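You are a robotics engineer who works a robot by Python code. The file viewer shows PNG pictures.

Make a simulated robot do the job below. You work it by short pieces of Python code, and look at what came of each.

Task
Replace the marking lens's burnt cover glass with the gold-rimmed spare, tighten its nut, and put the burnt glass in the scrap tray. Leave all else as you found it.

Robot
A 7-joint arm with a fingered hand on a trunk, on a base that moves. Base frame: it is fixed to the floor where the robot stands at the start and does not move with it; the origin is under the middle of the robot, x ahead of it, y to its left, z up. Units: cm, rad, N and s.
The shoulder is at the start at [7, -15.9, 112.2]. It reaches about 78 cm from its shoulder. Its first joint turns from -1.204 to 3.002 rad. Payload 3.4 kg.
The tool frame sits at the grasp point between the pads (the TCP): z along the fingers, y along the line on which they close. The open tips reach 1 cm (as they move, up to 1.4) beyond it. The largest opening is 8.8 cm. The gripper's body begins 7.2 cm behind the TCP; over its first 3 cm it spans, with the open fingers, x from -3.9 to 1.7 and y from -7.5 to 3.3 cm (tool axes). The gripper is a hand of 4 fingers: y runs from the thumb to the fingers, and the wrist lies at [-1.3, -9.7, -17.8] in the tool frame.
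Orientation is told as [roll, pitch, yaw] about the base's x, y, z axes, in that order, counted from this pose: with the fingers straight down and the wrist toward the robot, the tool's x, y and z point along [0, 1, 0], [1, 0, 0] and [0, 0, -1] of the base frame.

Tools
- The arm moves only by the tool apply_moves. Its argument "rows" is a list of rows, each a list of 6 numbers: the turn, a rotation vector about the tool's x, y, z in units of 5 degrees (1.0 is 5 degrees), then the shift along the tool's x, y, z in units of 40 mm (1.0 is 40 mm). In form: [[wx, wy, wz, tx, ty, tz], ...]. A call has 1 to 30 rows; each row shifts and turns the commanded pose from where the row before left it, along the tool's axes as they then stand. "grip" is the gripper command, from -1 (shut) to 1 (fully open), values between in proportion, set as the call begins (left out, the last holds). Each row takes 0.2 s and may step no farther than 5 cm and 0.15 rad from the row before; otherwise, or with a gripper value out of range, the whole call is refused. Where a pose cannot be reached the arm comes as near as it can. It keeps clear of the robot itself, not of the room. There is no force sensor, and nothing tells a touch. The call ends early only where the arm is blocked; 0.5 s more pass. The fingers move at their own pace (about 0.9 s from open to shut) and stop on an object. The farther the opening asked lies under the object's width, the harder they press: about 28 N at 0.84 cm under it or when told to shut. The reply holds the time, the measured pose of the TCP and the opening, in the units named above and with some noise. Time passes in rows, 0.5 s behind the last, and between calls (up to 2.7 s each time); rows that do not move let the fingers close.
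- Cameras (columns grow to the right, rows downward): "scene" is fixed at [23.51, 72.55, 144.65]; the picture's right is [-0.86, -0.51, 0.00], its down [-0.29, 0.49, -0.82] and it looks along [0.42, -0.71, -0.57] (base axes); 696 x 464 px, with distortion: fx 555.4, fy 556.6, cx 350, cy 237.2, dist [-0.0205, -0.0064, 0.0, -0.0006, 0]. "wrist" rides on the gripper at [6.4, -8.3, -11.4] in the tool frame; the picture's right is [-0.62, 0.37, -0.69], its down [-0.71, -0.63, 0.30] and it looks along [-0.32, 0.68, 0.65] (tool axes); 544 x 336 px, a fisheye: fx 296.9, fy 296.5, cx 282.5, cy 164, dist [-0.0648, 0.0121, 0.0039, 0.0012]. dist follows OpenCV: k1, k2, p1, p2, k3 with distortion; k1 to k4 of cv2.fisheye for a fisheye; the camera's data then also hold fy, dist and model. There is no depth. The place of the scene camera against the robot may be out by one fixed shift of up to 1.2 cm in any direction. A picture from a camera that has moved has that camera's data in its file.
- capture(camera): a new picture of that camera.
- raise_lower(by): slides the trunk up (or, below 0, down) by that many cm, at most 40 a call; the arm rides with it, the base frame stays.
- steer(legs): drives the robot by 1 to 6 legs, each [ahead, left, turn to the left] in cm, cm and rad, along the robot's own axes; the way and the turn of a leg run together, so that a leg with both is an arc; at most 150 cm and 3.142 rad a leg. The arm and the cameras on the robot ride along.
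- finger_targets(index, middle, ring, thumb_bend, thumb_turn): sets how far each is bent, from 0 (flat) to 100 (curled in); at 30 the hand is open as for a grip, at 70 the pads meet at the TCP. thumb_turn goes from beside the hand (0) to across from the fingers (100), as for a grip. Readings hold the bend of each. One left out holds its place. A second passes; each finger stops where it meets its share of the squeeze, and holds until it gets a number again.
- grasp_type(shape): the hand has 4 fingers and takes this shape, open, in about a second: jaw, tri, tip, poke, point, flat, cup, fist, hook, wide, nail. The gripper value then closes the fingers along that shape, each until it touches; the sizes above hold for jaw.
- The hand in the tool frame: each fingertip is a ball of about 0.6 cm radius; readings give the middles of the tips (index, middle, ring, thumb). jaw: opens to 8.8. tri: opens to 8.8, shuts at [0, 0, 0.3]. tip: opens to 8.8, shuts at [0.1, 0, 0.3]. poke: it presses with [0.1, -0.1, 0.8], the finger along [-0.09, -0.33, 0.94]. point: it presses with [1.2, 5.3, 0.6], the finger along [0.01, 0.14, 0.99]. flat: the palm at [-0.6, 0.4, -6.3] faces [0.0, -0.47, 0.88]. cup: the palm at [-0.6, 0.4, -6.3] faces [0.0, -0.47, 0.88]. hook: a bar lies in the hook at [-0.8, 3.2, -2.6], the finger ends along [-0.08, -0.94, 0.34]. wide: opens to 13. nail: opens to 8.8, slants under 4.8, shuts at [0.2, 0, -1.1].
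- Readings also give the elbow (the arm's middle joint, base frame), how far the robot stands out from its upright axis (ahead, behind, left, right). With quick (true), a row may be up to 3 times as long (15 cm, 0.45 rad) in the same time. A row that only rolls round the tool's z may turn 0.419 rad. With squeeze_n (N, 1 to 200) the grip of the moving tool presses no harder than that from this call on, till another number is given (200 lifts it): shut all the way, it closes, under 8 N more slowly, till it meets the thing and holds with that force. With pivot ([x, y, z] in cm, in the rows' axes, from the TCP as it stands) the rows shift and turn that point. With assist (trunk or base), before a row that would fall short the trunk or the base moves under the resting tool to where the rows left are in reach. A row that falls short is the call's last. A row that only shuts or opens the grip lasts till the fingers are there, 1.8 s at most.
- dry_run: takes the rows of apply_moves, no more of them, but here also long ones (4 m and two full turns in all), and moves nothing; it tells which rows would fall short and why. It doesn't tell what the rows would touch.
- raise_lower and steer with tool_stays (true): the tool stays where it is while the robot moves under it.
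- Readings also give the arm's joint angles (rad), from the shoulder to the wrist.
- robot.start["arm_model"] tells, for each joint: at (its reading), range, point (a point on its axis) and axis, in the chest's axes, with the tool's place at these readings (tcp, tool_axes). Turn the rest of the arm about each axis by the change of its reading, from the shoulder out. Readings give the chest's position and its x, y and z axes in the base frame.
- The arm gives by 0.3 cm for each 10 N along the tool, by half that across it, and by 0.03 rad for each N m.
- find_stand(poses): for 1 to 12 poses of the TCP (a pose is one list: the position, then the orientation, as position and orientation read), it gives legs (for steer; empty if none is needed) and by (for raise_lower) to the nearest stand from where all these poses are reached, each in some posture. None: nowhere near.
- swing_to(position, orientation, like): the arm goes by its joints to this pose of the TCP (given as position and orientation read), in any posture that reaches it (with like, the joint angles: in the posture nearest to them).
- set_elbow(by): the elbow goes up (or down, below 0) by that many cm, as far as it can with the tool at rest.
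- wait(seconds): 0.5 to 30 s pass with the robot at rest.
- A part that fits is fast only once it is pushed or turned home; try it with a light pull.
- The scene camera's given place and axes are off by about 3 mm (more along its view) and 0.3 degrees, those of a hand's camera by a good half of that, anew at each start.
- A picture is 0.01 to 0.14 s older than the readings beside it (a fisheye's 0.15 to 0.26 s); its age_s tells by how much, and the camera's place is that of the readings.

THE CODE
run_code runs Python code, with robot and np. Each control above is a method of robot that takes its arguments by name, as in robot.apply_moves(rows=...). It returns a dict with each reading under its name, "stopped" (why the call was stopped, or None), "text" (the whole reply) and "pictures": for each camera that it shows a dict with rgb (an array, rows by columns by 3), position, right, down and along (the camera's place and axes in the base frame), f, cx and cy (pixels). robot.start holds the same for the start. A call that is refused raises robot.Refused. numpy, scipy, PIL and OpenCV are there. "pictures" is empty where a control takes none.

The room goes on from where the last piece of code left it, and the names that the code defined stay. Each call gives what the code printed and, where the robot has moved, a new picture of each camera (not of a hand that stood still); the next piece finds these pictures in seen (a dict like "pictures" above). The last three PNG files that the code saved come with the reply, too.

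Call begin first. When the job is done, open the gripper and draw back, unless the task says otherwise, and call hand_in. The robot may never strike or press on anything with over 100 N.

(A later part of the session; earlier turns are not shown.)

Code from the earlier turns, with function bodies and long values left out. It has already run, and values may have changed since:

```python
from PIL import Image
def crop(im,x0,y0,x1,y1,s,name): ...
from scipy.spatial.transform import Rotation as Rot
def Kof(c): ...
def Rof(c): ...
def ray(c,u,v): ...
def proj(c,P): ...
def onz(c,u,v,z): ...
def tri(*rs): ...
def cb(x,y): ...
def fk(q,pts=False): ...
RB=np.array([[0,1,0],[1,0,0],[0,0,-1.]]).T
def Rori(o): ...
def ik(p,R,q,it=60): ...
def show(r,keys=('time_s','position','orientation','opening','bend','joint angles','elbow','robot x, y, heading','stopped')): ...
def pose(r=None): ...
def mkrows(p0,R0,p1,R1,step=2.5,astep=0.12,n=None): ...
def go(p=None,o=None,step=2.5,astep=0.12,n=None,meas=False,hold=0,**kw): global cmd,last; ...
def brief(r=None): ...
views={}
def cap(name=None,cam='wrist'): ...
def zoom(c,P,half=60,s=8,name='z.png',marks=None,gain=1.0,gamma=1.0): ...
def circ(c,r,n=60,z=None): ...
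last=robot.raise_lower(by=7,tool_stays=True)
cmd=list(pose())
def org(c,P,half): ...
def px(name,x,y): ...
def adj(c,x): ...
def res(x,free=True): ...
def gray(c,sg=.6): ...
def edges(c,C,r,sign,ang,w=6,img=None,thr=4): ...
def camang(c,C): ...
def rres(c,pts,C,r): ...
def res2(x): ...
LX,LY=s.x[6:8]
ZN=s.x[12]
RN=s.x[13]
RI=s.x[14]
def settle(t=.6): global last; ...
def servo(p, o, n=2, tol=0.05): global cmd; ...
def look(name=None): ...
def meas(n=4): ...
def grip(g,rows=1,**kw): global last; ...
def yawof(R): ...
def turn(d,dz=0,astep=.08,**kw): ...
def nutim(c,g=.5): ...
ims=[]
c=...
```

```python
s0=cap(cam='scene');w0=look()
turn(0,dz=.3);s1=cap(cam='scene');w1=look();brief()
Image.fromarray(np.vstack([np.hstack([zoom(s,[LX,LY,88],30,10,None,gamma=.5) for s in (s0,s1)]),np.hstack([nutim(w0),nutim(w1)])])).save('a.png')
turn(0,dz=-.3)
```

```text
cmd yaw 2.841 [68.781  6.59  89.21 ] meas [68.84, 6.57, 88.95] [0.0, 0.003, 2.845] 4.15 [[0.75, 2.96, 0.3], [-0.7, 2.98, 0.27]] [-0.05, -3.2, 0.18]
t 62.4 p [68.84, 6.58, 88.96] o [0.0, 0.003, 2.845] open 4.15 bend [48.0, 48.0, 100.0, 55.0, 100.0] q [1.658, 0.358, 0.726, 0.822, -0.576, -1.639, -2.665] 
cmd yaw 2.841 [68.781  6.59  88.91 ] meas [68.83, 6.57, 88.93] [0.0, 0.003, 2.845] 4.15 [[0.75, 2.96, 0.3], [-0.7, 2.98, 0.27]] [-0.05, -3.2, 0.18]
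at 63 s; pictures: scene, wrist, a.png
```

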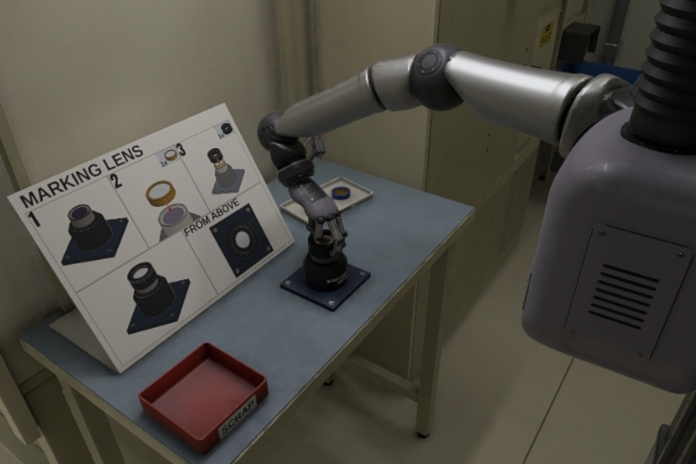

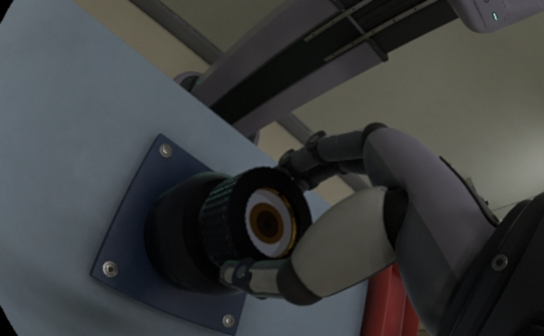

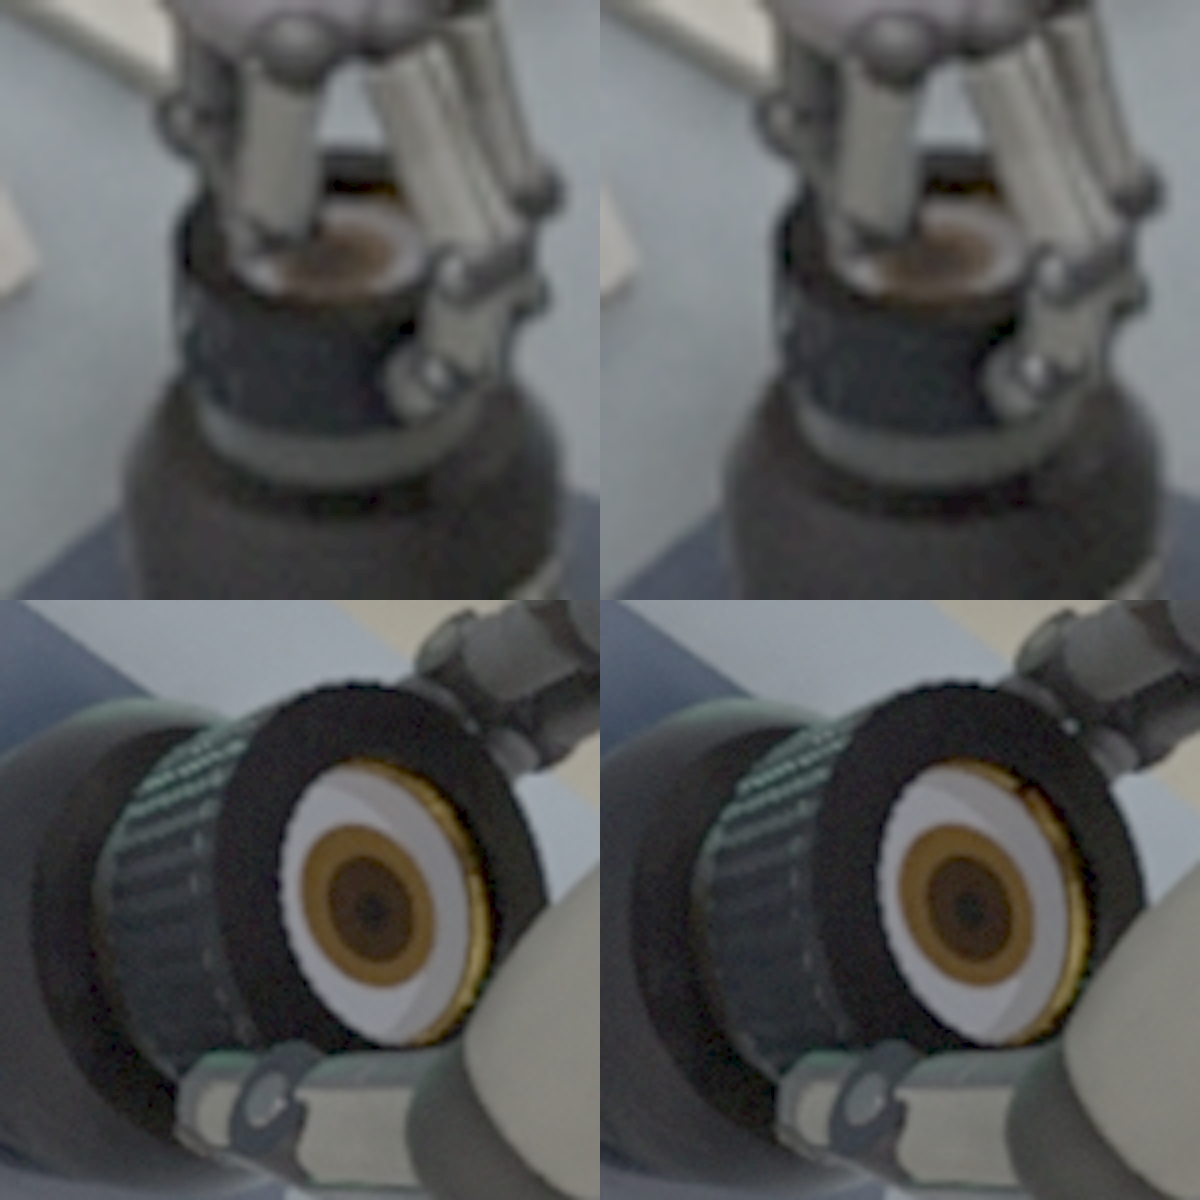

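```python
tot=2.74
grip(0.9)
go([LX,LY,88.7],0.1,astep=.14);servo([LX,LY,88.8],0.1,n=1);brief();print(cmd[0])
grip(0.55);grip(-1)
ims=[nutim(look())]
turn(0,dz=.15)
for d in (.55,.55,.55,.55,.5):
    turn(d,dz=0.025,astep=.1);c=look();ims.append(nutim(c));tot+=d;print('tot',tot)
    if last['stopped']:break
Image.fromarray(np.vstack([np.hstack(ims[:3]),np.hstack(ims[3:])])).save('a.png')
zoom(cap(cam='scene'),[LX,LY,89],60,8,'b.png',gamma=.5)
```

```text
grip 0.9 open 8.21 [32.0, 32.0, 95.0, 33.0, 97.0] [[0.75, 4.55, 0.26], [-0.79, 4.83, 0.39], [-2.06, -0.7, -4.67], [-0.08, -4.9, 0.22]] [68.96, 6.77, 88.93] [0.0, 0.005, 2.845] 
t 71.0 p [68.8, 6.56, 88.71] o [0.0, 0.004, 0.096] open 8.21 bend [32.0, 32.0, 95.0, 33.0, 97.0] q [2.224, 0.443, 0.148, 1.96, 0.29, 0.368, -0.787] 
[68.828  6.47  88.69 ]
grip 0.55 open 6.77 [39.0, 41.0, 96.0, 40.0, 99.0] [[0.65, 4.0, 0.43], [-0.79, 3.83, 0.26], [-2.06, -0.7, -4.67], [-0.02, -3.71, 0.39]] [68.79, 6.57, 88.7] [0.0, 0.004, 0.096] 
grip -1 open 5.1 [46.0, 46.0, 96.0, 48.0, 100.0] [[0.7, 3.21, 0.32], [-0.81, 3.19, 0.29], [-2.06, -0.7, -4.67], [-0.03, -3.17, 0.14]] [68.77, 6.56, 88.67] [0.0, 0.004, 0.096] 
cmd yaw 0.096 [68.828  6.47  88.84 ] meas [68.78, 6.53, 88.68] [0.0, 0.004, 0.098] 4.27 [[0.81, 3.1, 0.28], [-0.77, 3.07, 0.22]] [-0.03, -3.12, 0.18]
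cmd yaw 0.646 [68.828  6.47  88.865] meas [68.74, 6.41, 88.75] [-0.003, 0.008, 0.65] 4.19 [[0.7, 3.17, 0.3], [-0.77, 3.07, 0.22]] [0.04, -3.06, 0.21]
tot 3.29
cmd yaw 1.196 [68.828  6.47  88.89 ] meas [68.74, 6.41, 88.77] [-0.006, 0.005, 1.196] 4.15 [[0.7, 3.17, 0.3], [-0.65, 3.19, 0.32]] [-0.1, -3.02, 0.19]
tot 3.84
cmd yaw 1.746 [68.828  6.47  88.915] meas [68.79, 6.42, 88.78] [-0.01, 0.005, 1.747] 4.14 [[0.7, 3.17, 0.3], [-0.65, 3.19, 0.32]] [-0.04, -3.2, 0.35]
tot 4.39
cmd yaw 2.296 [68.828  6.47  88.94 ] meas [68.86, 6.56, 88.81] [-0.005, 0.002, 2.297] 4.08 [[0.84, 3.01, 0.28], [-0.55, 3.06, 0.29]] [-0.14, -3.18, 0.19]
tot 4.9399999999999995
cmd yaw 2.796 [68.828  6.47  88.965] meas [68.88, 6.63, 88.98] [-0.005, 0.001, 2.796] 4.08 [[0.78, 2.99, 0.39], [-0.62, 3.09, 0.25]] [0.09, -3.2, 0.28]
tot 5.4399999999999995
b.png origin 261 180 scale 8
at 87 s; pictures: scene, wrist, a.png, b.png
```

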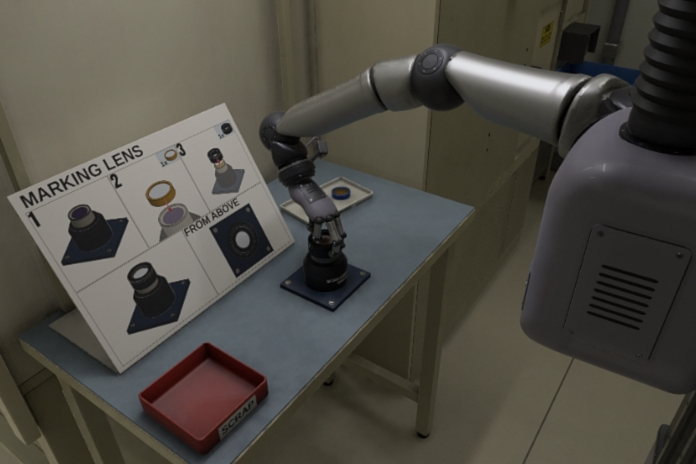

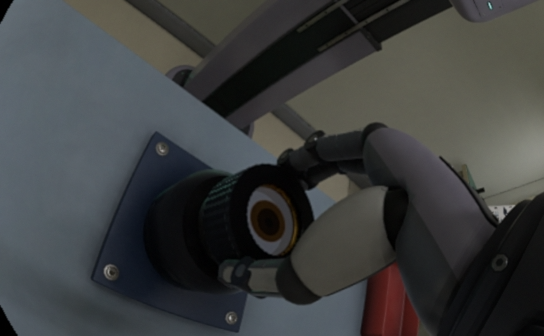

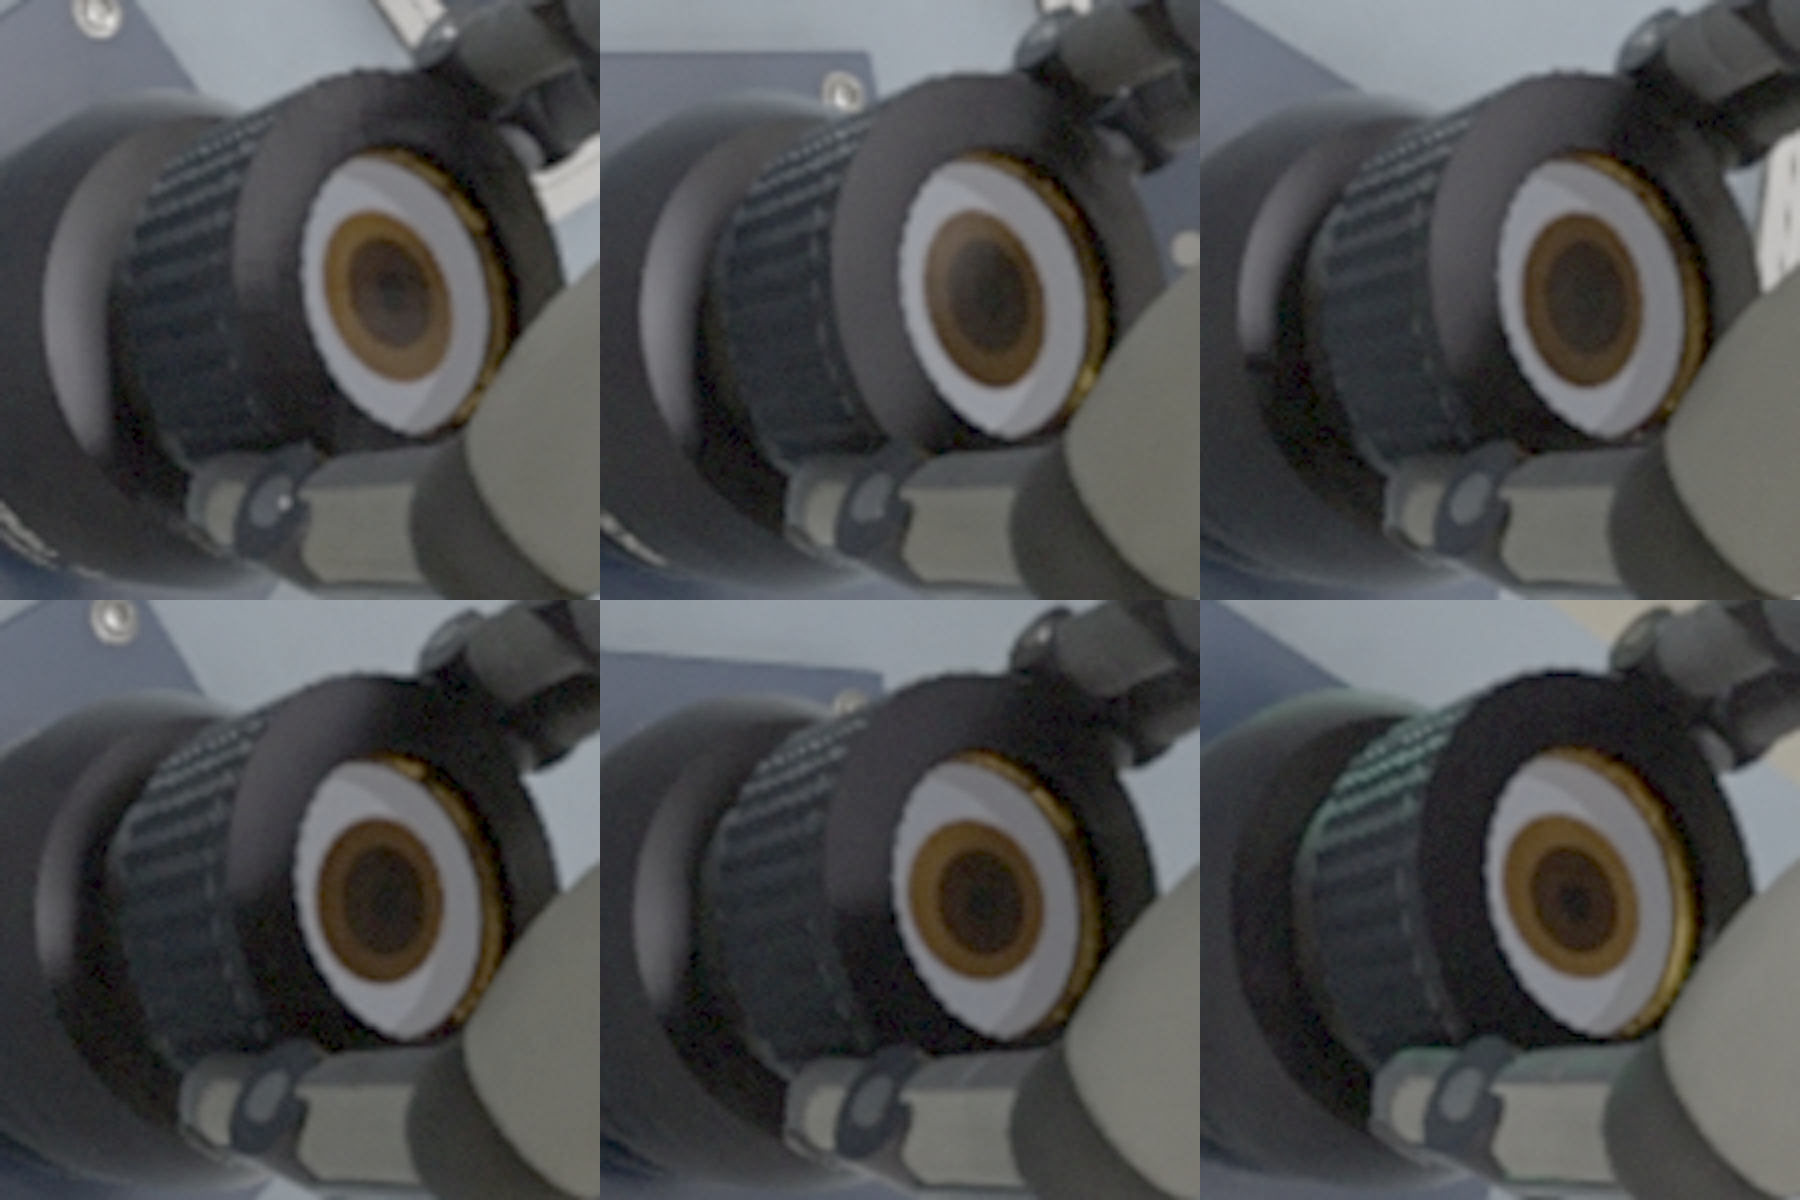

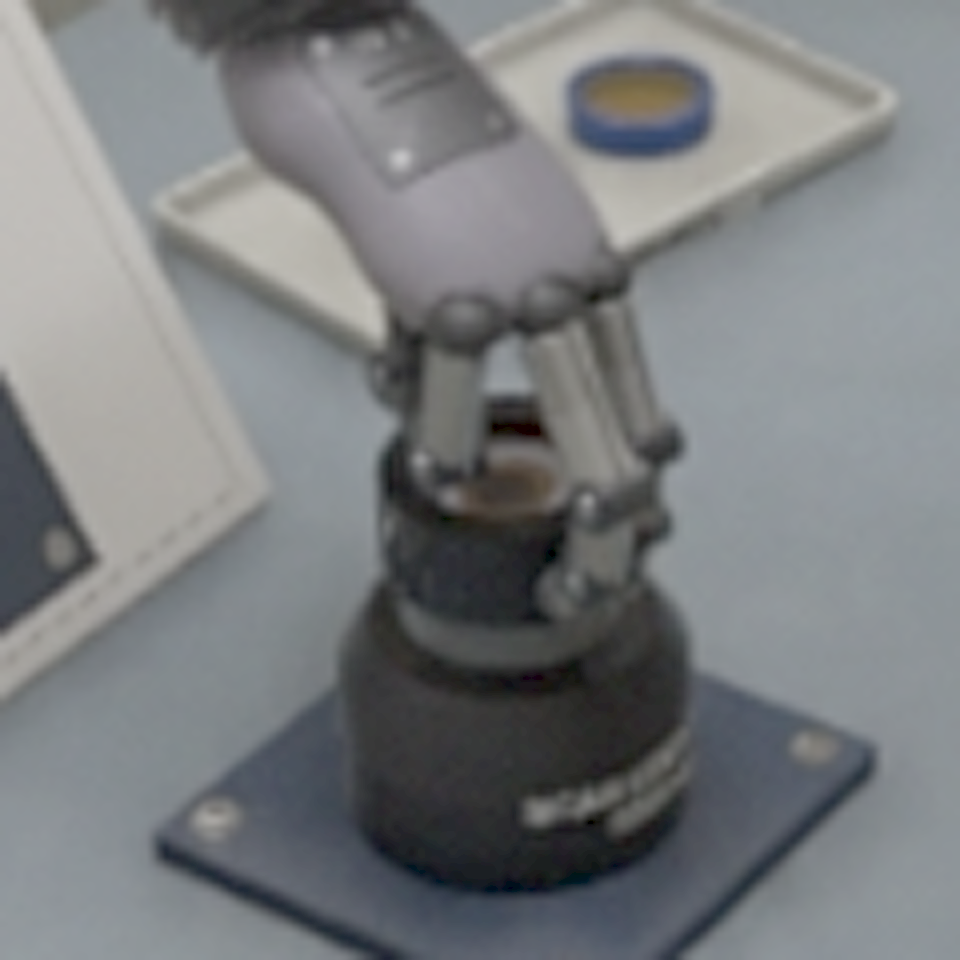

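```python
s0=cap(cam='scene');w0=look()
turn(0,dz=.3);s1=cap(cam='scene');w1=look();brief()
Image.fromarray(np.vstack([np.hstack([zoom(s,[LX,LY,88],30,10,None,gamma=.5) for s in (s0,s1)]),np.hstack([nutim(w0),nutim(w1)])])).save('a.png')
```

```text
cmd yaw 2.796 [68.828  6.47  89.265] meas [68.87, 6.61, 89.0] [-0.003, 0.002, 2.799] 4.08 [[0.78, 2.99, 0.39], [-0.62, 3.09, 0.25]] [0.09, -3.2, 0.28]
t 88.6 p [68.91, 6.55, 88.87] o [-0.003, 0.002, 2.797] open 4.07 bend [48.0, 48.0, 100.0, 55.0, 100.0] q [1.658, 0.379, 0.738, 0.836, -0.567, -1.623, -2.63]
at 89 s; pictures: scene, wrist, a.png
```

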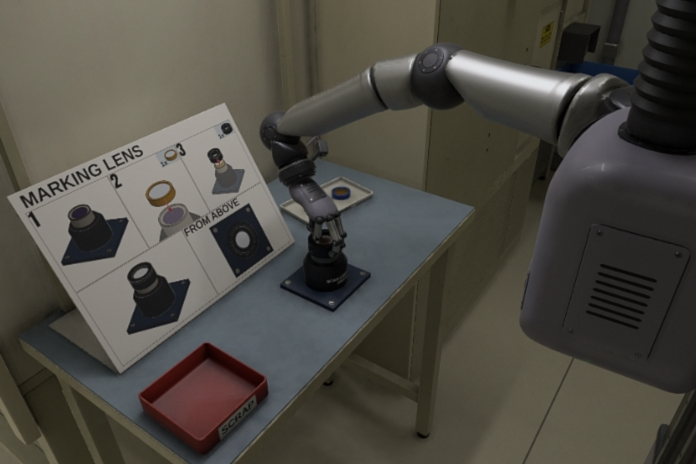

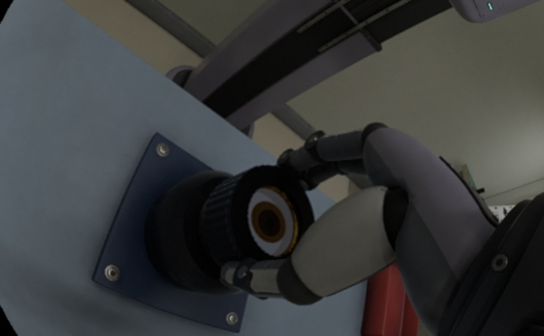

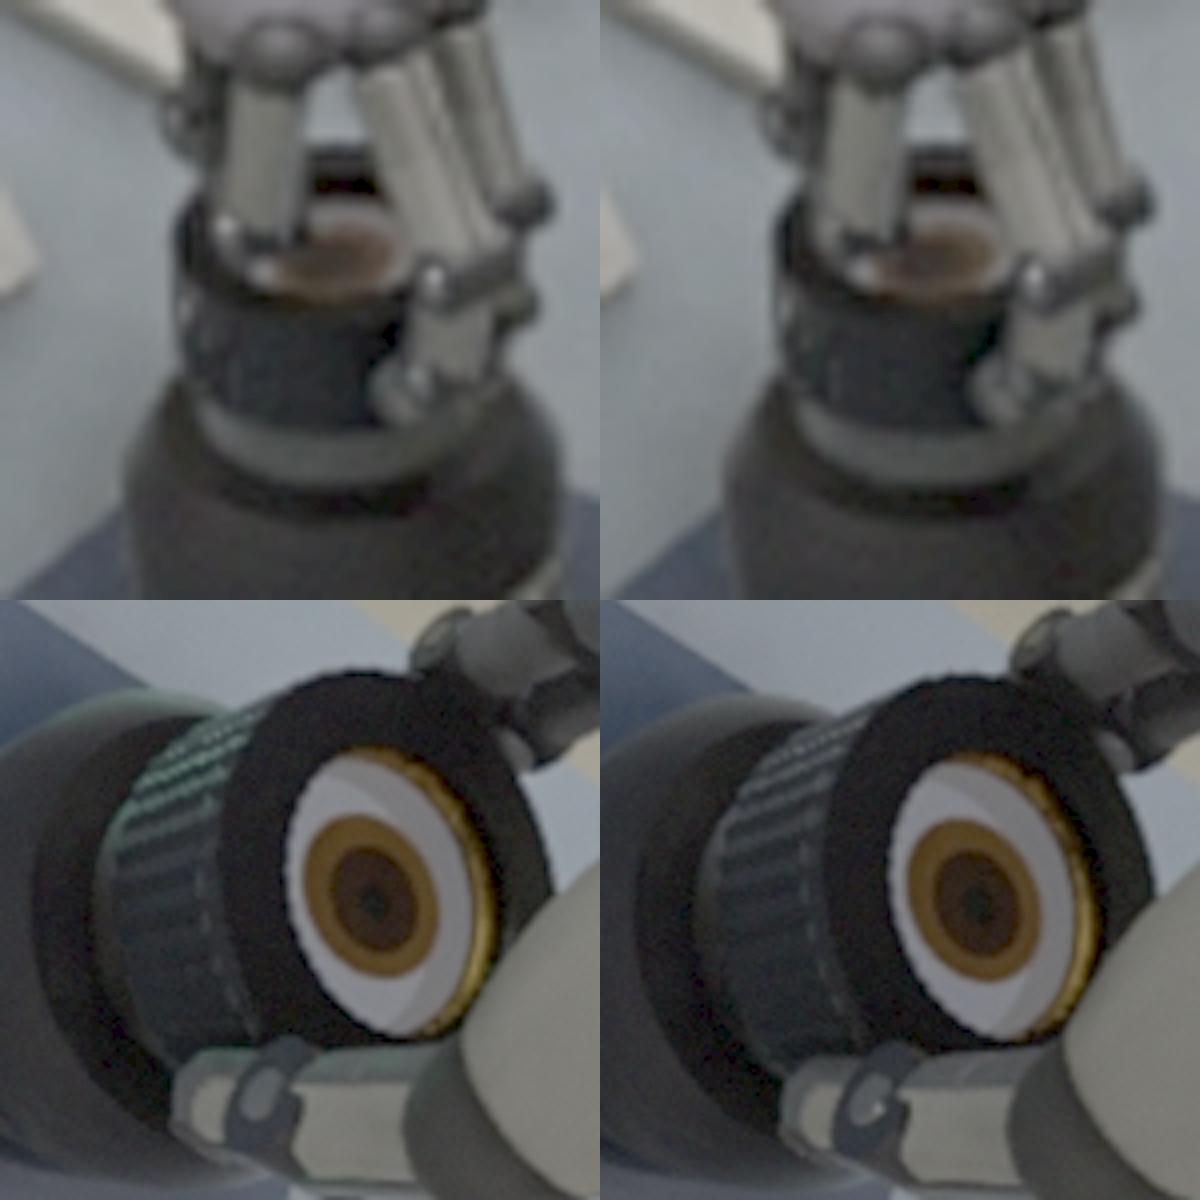

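```python
turn(0,dz=-.4)
grip(0.9)
go([LX,LY-.03,88.75],0.1,astep=.14);brief();print(cmd[0])
grip(0.55);grip(-1,rows=4)
ims=[nutim(look())];ss=[zoom(cap(cam='scene'),[LX,LY,88],30,5,None,gamma=.5)]
turn(0,dz=.25)
for d in (.55,.55,.55,.55,.5):
    turn(d,dz=0.02,astep=.1);c=look();ims.append(nutim(c));tot+=d;print('tot',tot);ss.append(zoom(cap(cam='scene'),[LX,LY,88],30,5,None,gamma=.5))
    if last['stopped']:break
Image.fromarray(np.vstack([np.hstack(ims[:3]),np.hstack(ims[3:]),np.hstack(ss)])).save('a.png')
```

```text
cmd yaw 2.796 [68.828  6.47  88.865] meas [68.9, 6.56, 88.82] [-0.005, 0.01, 2.797] 4.07 [[0.78, 2.99, 0.39], [-0.76, 3.05, 0.3]] [-0.02, -3.22, 0.19]
grip 0.9 open 8.26 [32.0, 32.0, 95.0, 18.0, 98.0] [[0.71, 4.78, 0.29], [-0.71, 4.81, 0.29], [-2.1, -0.55, -4.71], [0.0, -4.92, 0.17]] [68.76, 6.49, 88.8] [-0.005, 0.012, 2.797] 
t 95.2 p [68.69, 6.44, 88.72] o [-0.003, -0.01, 0.102] open 7.96 bend [32.0, 32.0, 95.0, 35.0, 98.0] q [2.21, 0.433, 0.136, 1.958, 0.206, 0.382, -0.705] 
[68.874  6.56  88.75 ]
grip 0.55 open 6.76 [39.0, 40.0, 95.0, 40.0, 99.0] [[0.72, 4.04, 0.41], [-0.72, 3.85, 0.36], [-2.1, -0.55, -4.71], [-0.03, -3.69, 0.3]] [68.66, 6.44, 88.72] [-0.005, -0.01, 0.104] 
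grip -1 open 4.28 [47.0, 47.0, 100.0, 54.0, 100.0] [[0.75, 3.06, 0.33], [-0.83, 3.12, 0.31], [-2.14, -0.47, -5.35], [0.0, -3.06, 0.29]] [68.75, 6.67, 88.53] [-0.003, -0.007, 0.107] 
cmd yaw 0.100 [68.874  6.56  89.   ] meas [68.76, 6.66, 88.56] [-0.003, -0.006, 0.106] 4.25 [[0.75, 3.06, 0.33], [-0.83, 3.12, 0.31]] [0.0, -3.06, 0.29]
cmd yaw 0.650 [68.874  6.56  89.02 ] meas [68.8, 6.63, 88.73] [0.002, 0.0, 0.65] 4.21 [[0.72, 3.04, 0.39], [-0.72, 3.19, 0.41]] [0.0, -3.06, 0.29]
tot 5.989999999999999
cmd yaw 1.200 [68.874  6.56  89.04 ] meas [68.79, 6.61, 88.73] [-0.005, -0.003, 1.202] 4.18 [[0.7, 2.95, 0.36], [-0.72, 3.19, 0.41]] [0.0, -3.06, 0.29]
tot 6.539999999999999
cmd yaw 1.750 [68.874  6.56  89.06 ] meas [68.85, 6.62, 88.75] [-0.009, 0.001, 1.751] 4.14 [[0.79, 3.0, 0.37], [-0.67, 3.07, 0.41]] [0.1, -3.26, 0.28]
tot 7.089999999999999
cmd yaw 2.300 [68.874  6.56  89.08 ] meas [68.84, 6.59, 88.76] [-0.007, -0.004, 2.301] 4.15 [[0.79, 3.0, 0.37], [-0.67, 3.07, 0.41]] [0.01, -3.27, 0.29]
tot 7.639999999999999
cmd yaw 2.800 [68.874  6.56  89.1  ] meas [68.88, 6.46, 88.78] [-0.003, -0.001, 2.799] 4.15 [[0.79, 3.0, 0.37], [-0.67, 3.07, 0.41]] [0.01, -3.27, 0.29]
tot 8.139999999999999
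at 111 s; pictures: scene, wrist, a.png
```

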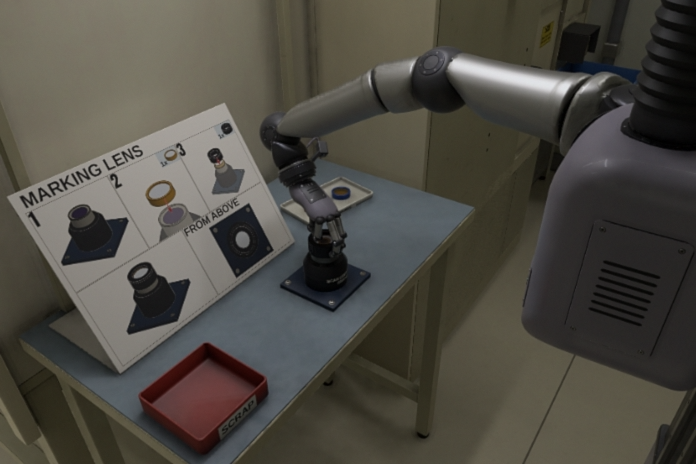

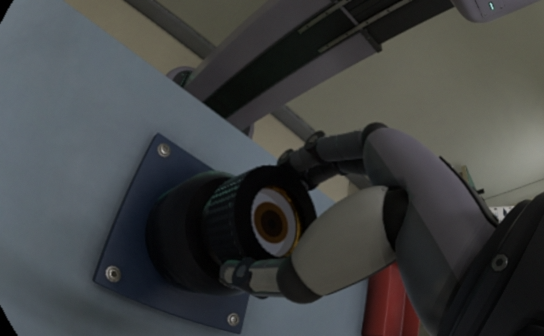

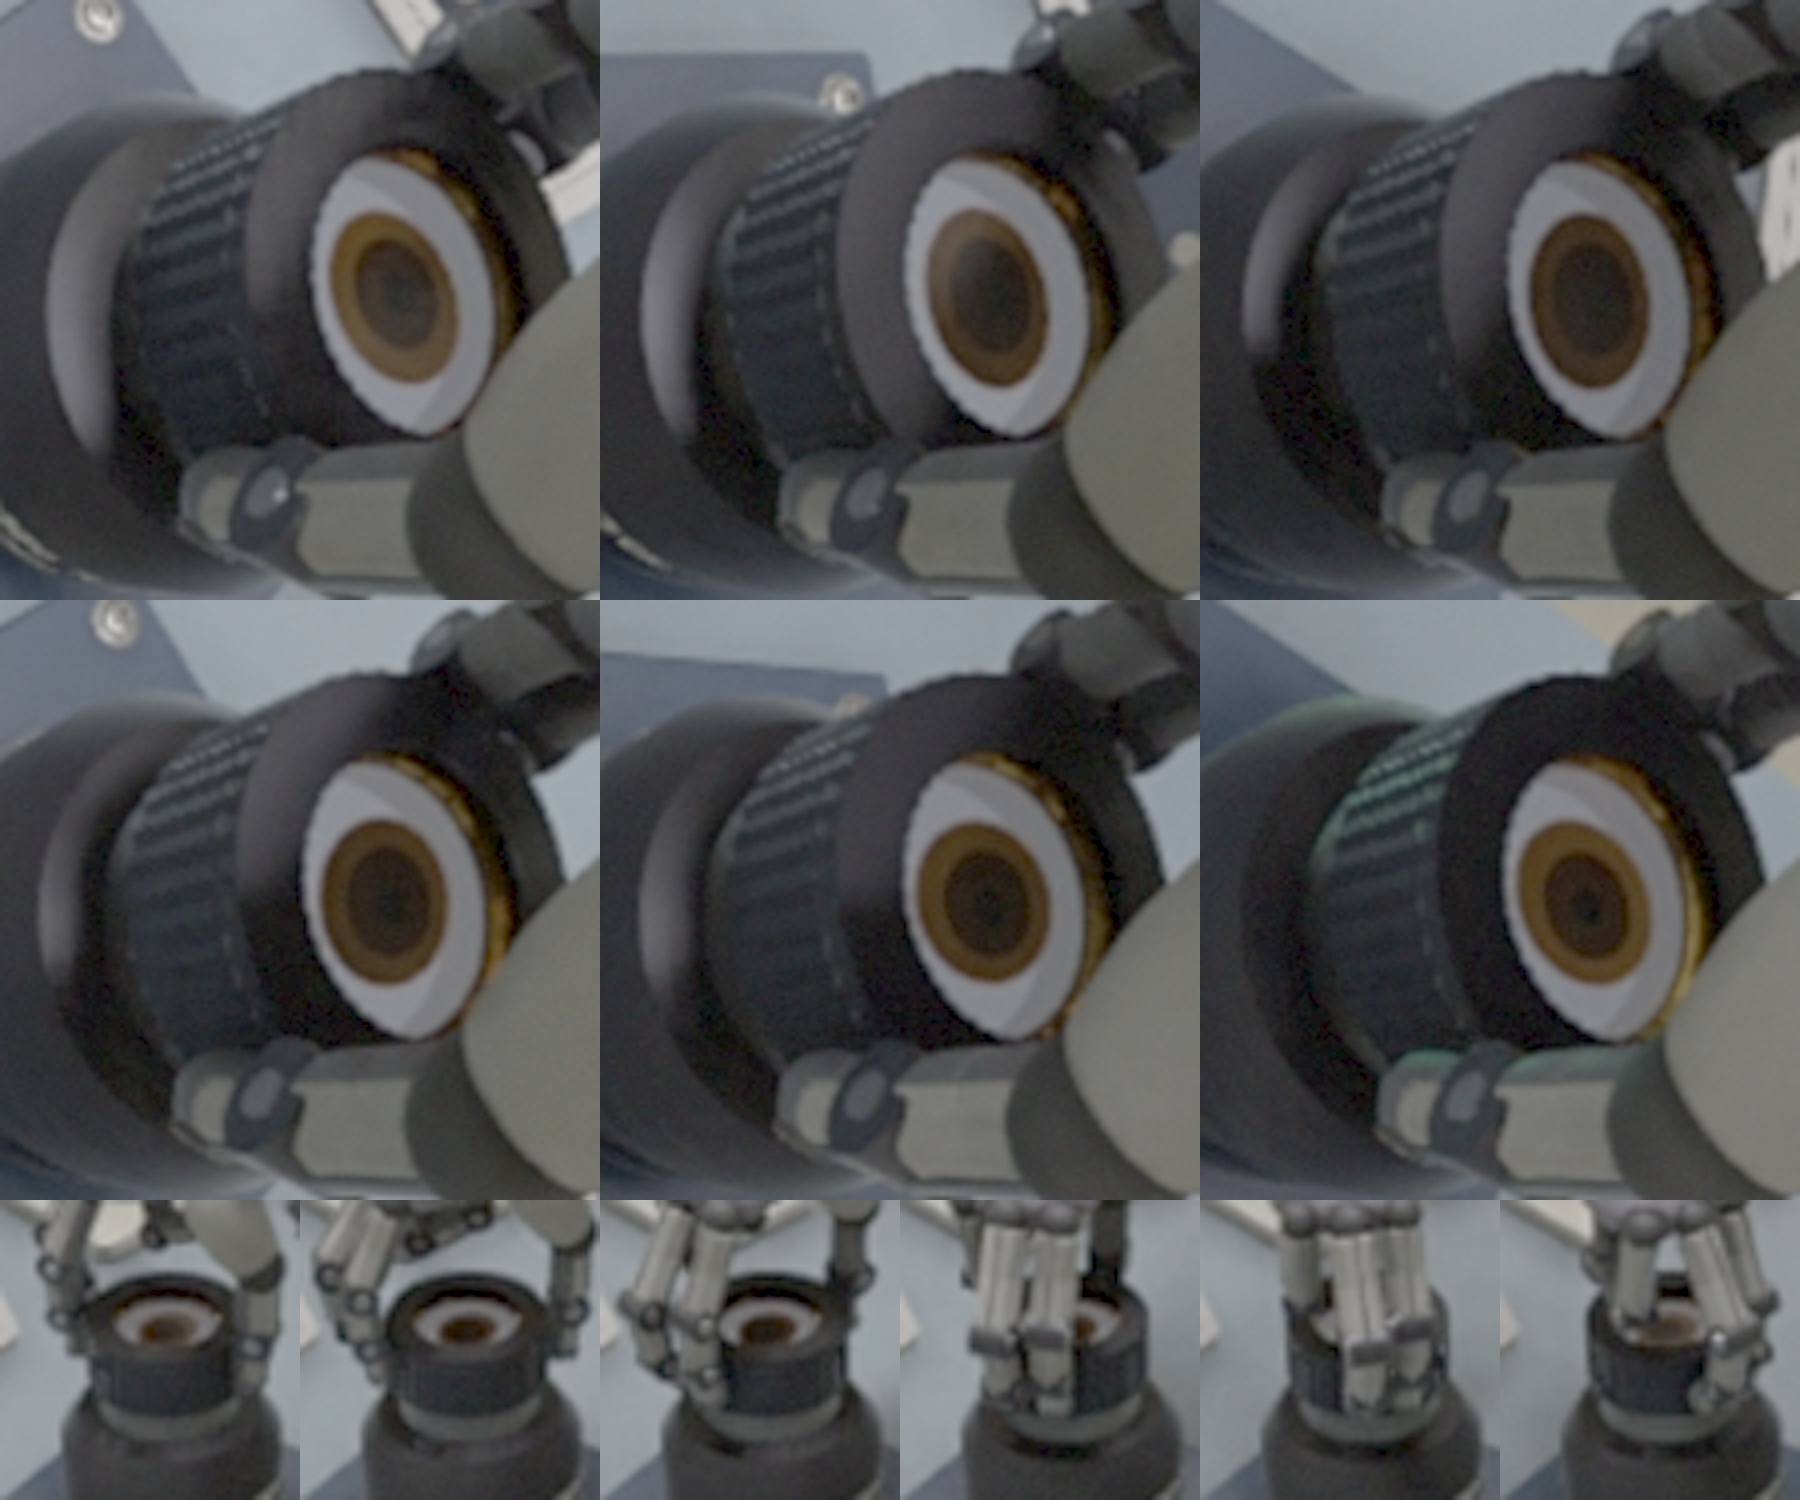

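```python
def stroke_open(z=88.8,bias=.3):
    global tot
    go([cmd[0][0],cmd[0][1],last['position'][2]])
    grip(0.9)
    go([LX,LY-.03,z],0.1,astep=.12,hold=1);brief()
    grip(0.55);grip(-1,rows=4)
    z0=last['position'][2]
    ims=[nutim(look())];ss=[zoom(cap(cam='scene'),[LX,LY,88],30,5,None,gamma=.5)]
    turn(0,dz=bias)
    for d in (.55,.55,.55,.55,.5):
        turn(d,dz=0.02,astep=.1);c=look();ims.append(nutim(c));tot+=d;print('tot',tot);ss.append(zoom(cap(cam='scene'),[LX,LY,88],30,5,None,gamma=.5))
        if last['stopped']:break
    Image.fromarray(np.vstack([np.hstack(ims[:3]),np.hstack(ims[3:]),np.hstack(ss)])).save('a.png')
stroke_open()
```

```text
grip 0.9 open 8.34 [32.0, 32.0, 96.0, 31.0, 97.0] [[0.8, 4.77, 0.29], [-0.77, 4.77, 0.35], [-2.11, -0.56, -4.59], [-0.02, -4.87, 0.19]] [68.9, 6.66, 88.58] [-0.003, 0.001, 2.8] 
t 118.9 p [68.84, 6.63, 88.64] o [0.001, -0.007, 0.104] open 8.34 bend [32.0, 32.0, 95.0, 31.0, 97.0] q [2.22, 0.419, 0.127, 1.96, 0.192, 0.372, -0.677] 
grip 0.55 open 6.83 [39.0, 39.0, 96.0, 39.0, 99.0] [[0.62, 4.09, 0.36], [-0.69, 4.07, 0.47], [-2.11, -0.56, -4.59], [-0.03, -4.07, 0.24]] [68.87, 6.64, 88.63] [0.001, -0.007, 0.104] 
grip -1 open 4.18 [48.0, 47.0, 100.0, 55.0, 99.0] [[0.71, 3.06, 0.32], [-0.72, 3.06, 0.29], [-2.06, -0.55, -5.48], [0.05, -3.07, 0.34]] [68.83, 6.67, 88.62] [0.002, -0.004, 0.104] 
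cmd yaw 0.100 [68.874  6.56  89.1  ] meas [68.82, 6.68, 88.64] [0.002, -0.004, 0.102] 4.19 [[0.66, 3.14, 0.32], [-0.72, 3.06, 0.29]] [0.05, -3.07, 0.34]
cmd yaw 0.650 [68.874  6.56  89.12 ] meas [68.61, 6.59, 88.66] [-0.004, 0.004, 0.647] 4.14 [[0.81, 2.97, 0.32], [-0.71, 3.15, 0.24]] [0.06, -3.12, 0.26]
tot 8.69
cmd yaw 1.200 [68.874  6.56  89.14 ] meas [68.78, 6.66, 88.79] [-0.001, -0.002, 1.194] 4.12 [[0.81, 2.97, 0.32], [-0.71, 3.15, 0.24]] [0.06, -3.13, 0.31]
tot 9.24
cmd yaw 1.750 [68.874  6.56  89.16 ] meas [68.78, 6.65, 88.8] [-0.001, -0.001, 1.749] 4.08 [[0.81, 2.97, 0.32], [-0.71, 3.15, 0.24]] [0.06, -3.13, 0.31]
tot 9.790000000000001
cmd yaw 2.300 [68.874  6.56  89.18 ] meas [68.82, 6.62, 88.82] [-0.006, -0.002, 2.298] 4.08 [[0.81, 2.97, 0.32], [-0.62, 3.07, 0.36]] [0.06, -3.13, 0.31]
tot 10.340000000000002
cmd yaw 2.800 [68.874  6.56  89.2  ] meas [68.75, 6.55, 88.85] [-0.001, 0.003, 2.794] 4.07 [[0.81, 2.97, 0.32], [-0.62, 3.07, 0.36]] [0.06, -3.13, 0.31]
tot 10.840000000000002
at 135 s; pictures: scene, wrist, a.png
```

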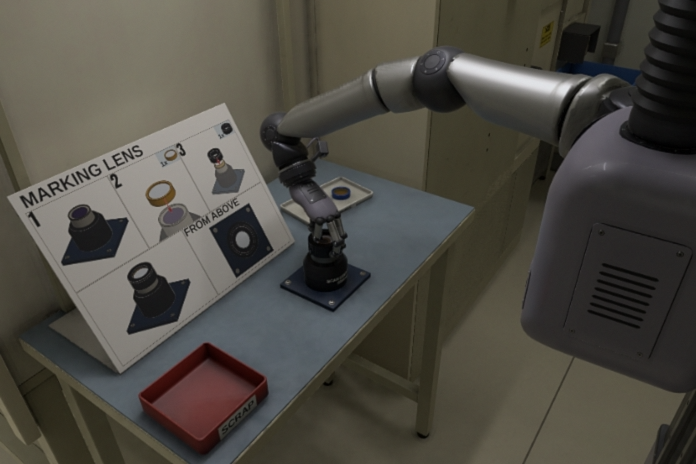

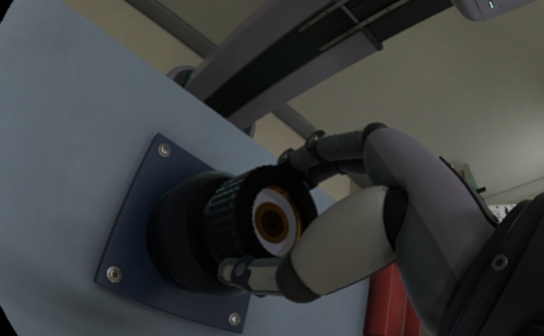

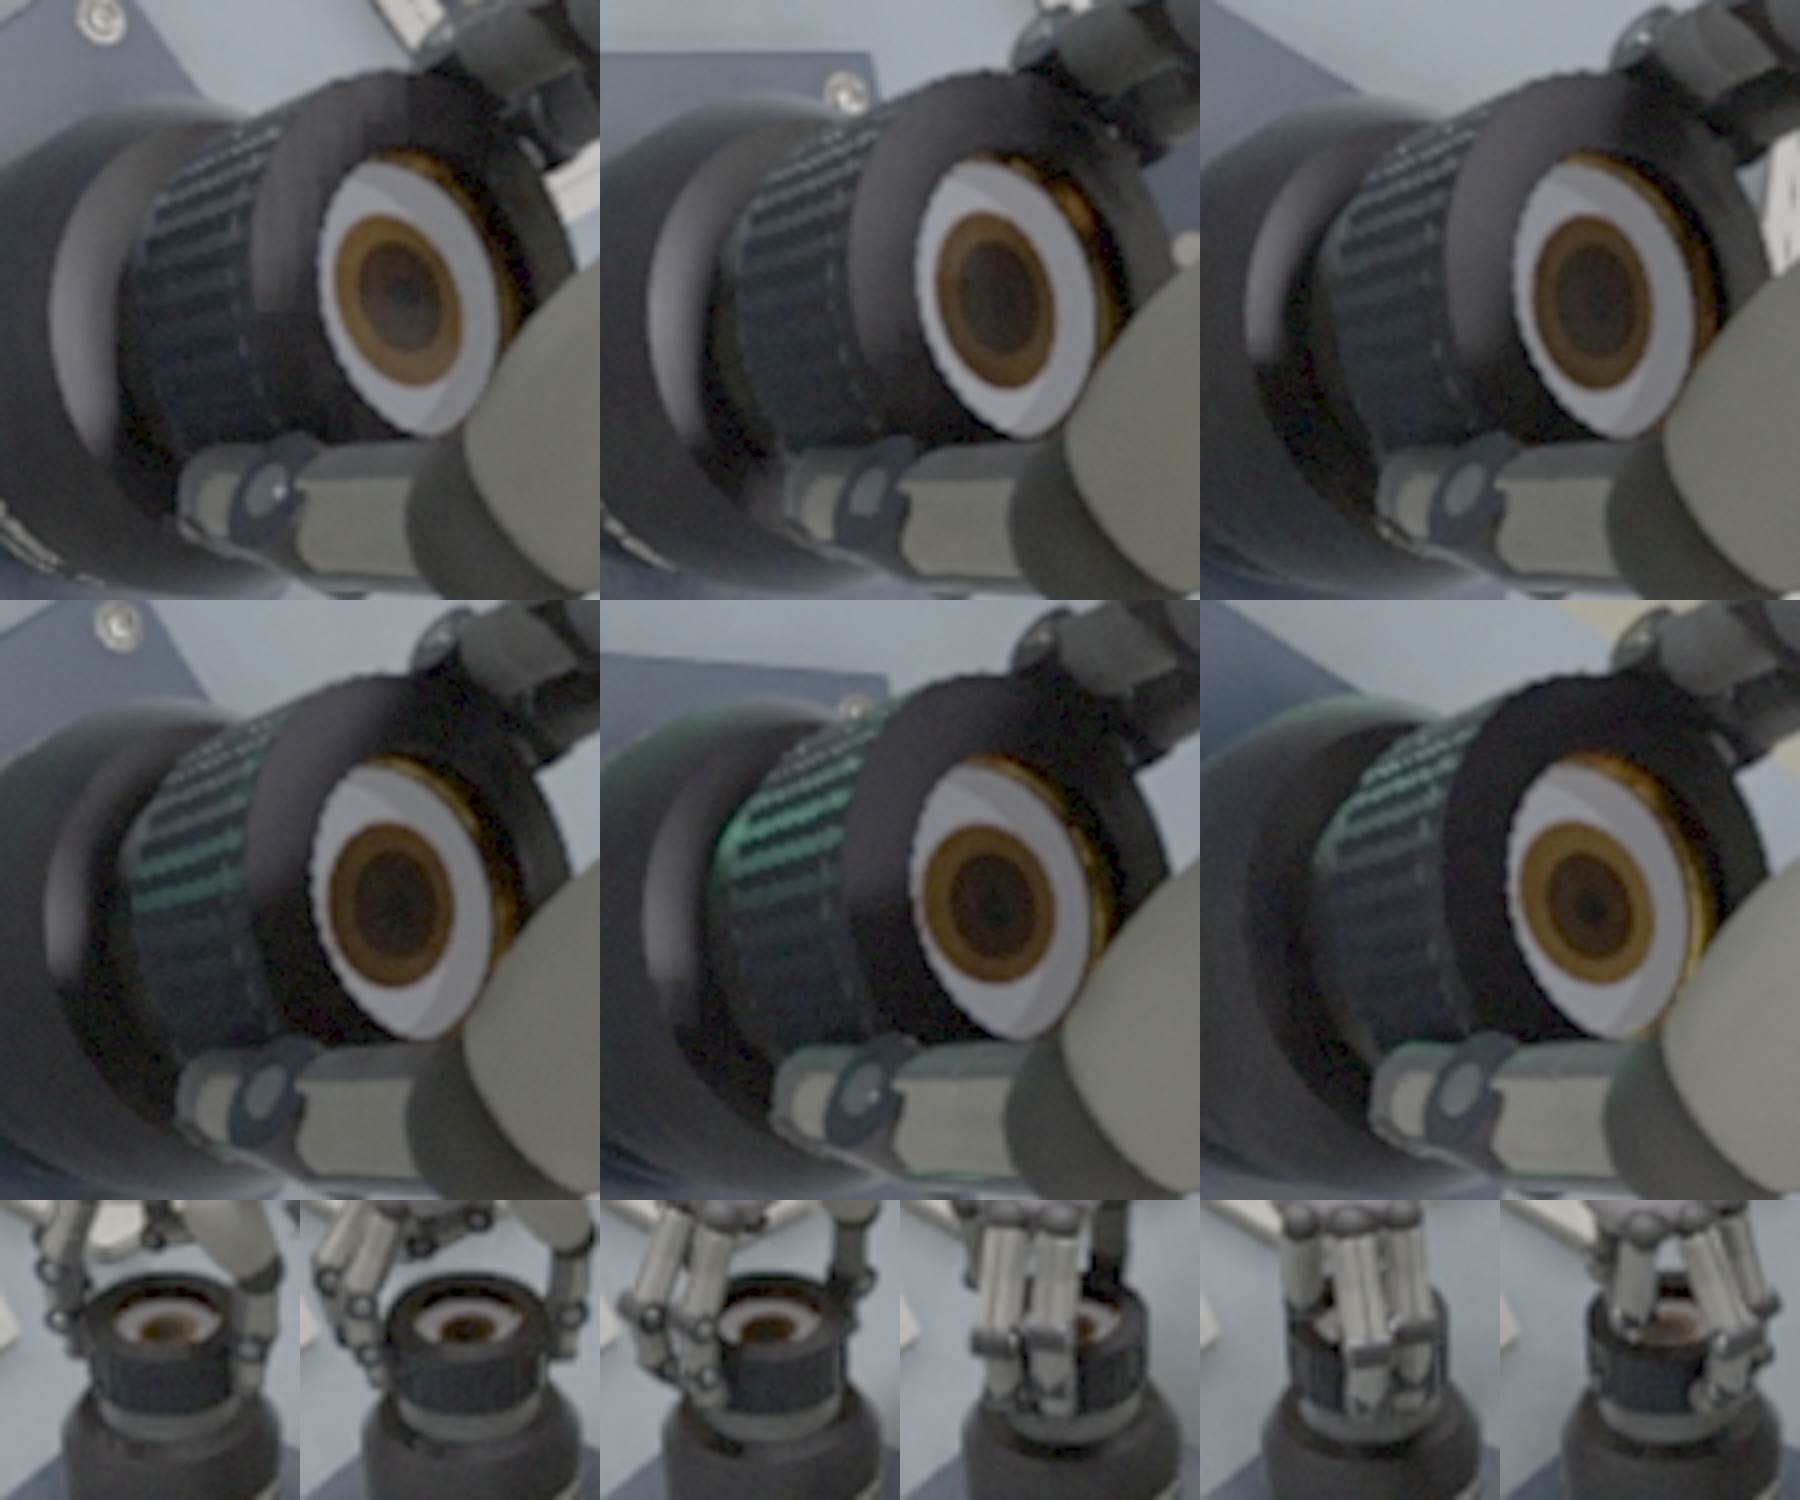

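```python
s0=cap(cam='scene');w0=look()
turn(0,dz=.35);s1=cap(cam='scene');w1=look();brief()
Image.fromarray(np.vstack([np.hstack([zoom(s,[LX,LY,88],30,10,None,gamma=.5) for s in (s0,s1)]),np.hstack([nutim(w0),nutim(w1)])])).save('a.png')
```

```text
cmd yaw 2.800 [68.874  6.56  89.55 ] meas [68.76, 6.55, 88.89] [0.001, 0.003, 2.796] 4.08 [[0.81, 2.97, 0.32], [-0.62, 3.07, 0.36]] [0.06, -3.13, 0.31]
t 137.0 p [68.84, 6.54, 88.6] o [-0.001, 0.003, 2.796] open 4.08 bend [48.0, 48.0, 100.0, 55.0, 99.0] q [1.639, 0.393, 0.791, 0.834, -0.616, -1.632, -2.608]
at 137 s; pictures: scene, wrist, a.png
```

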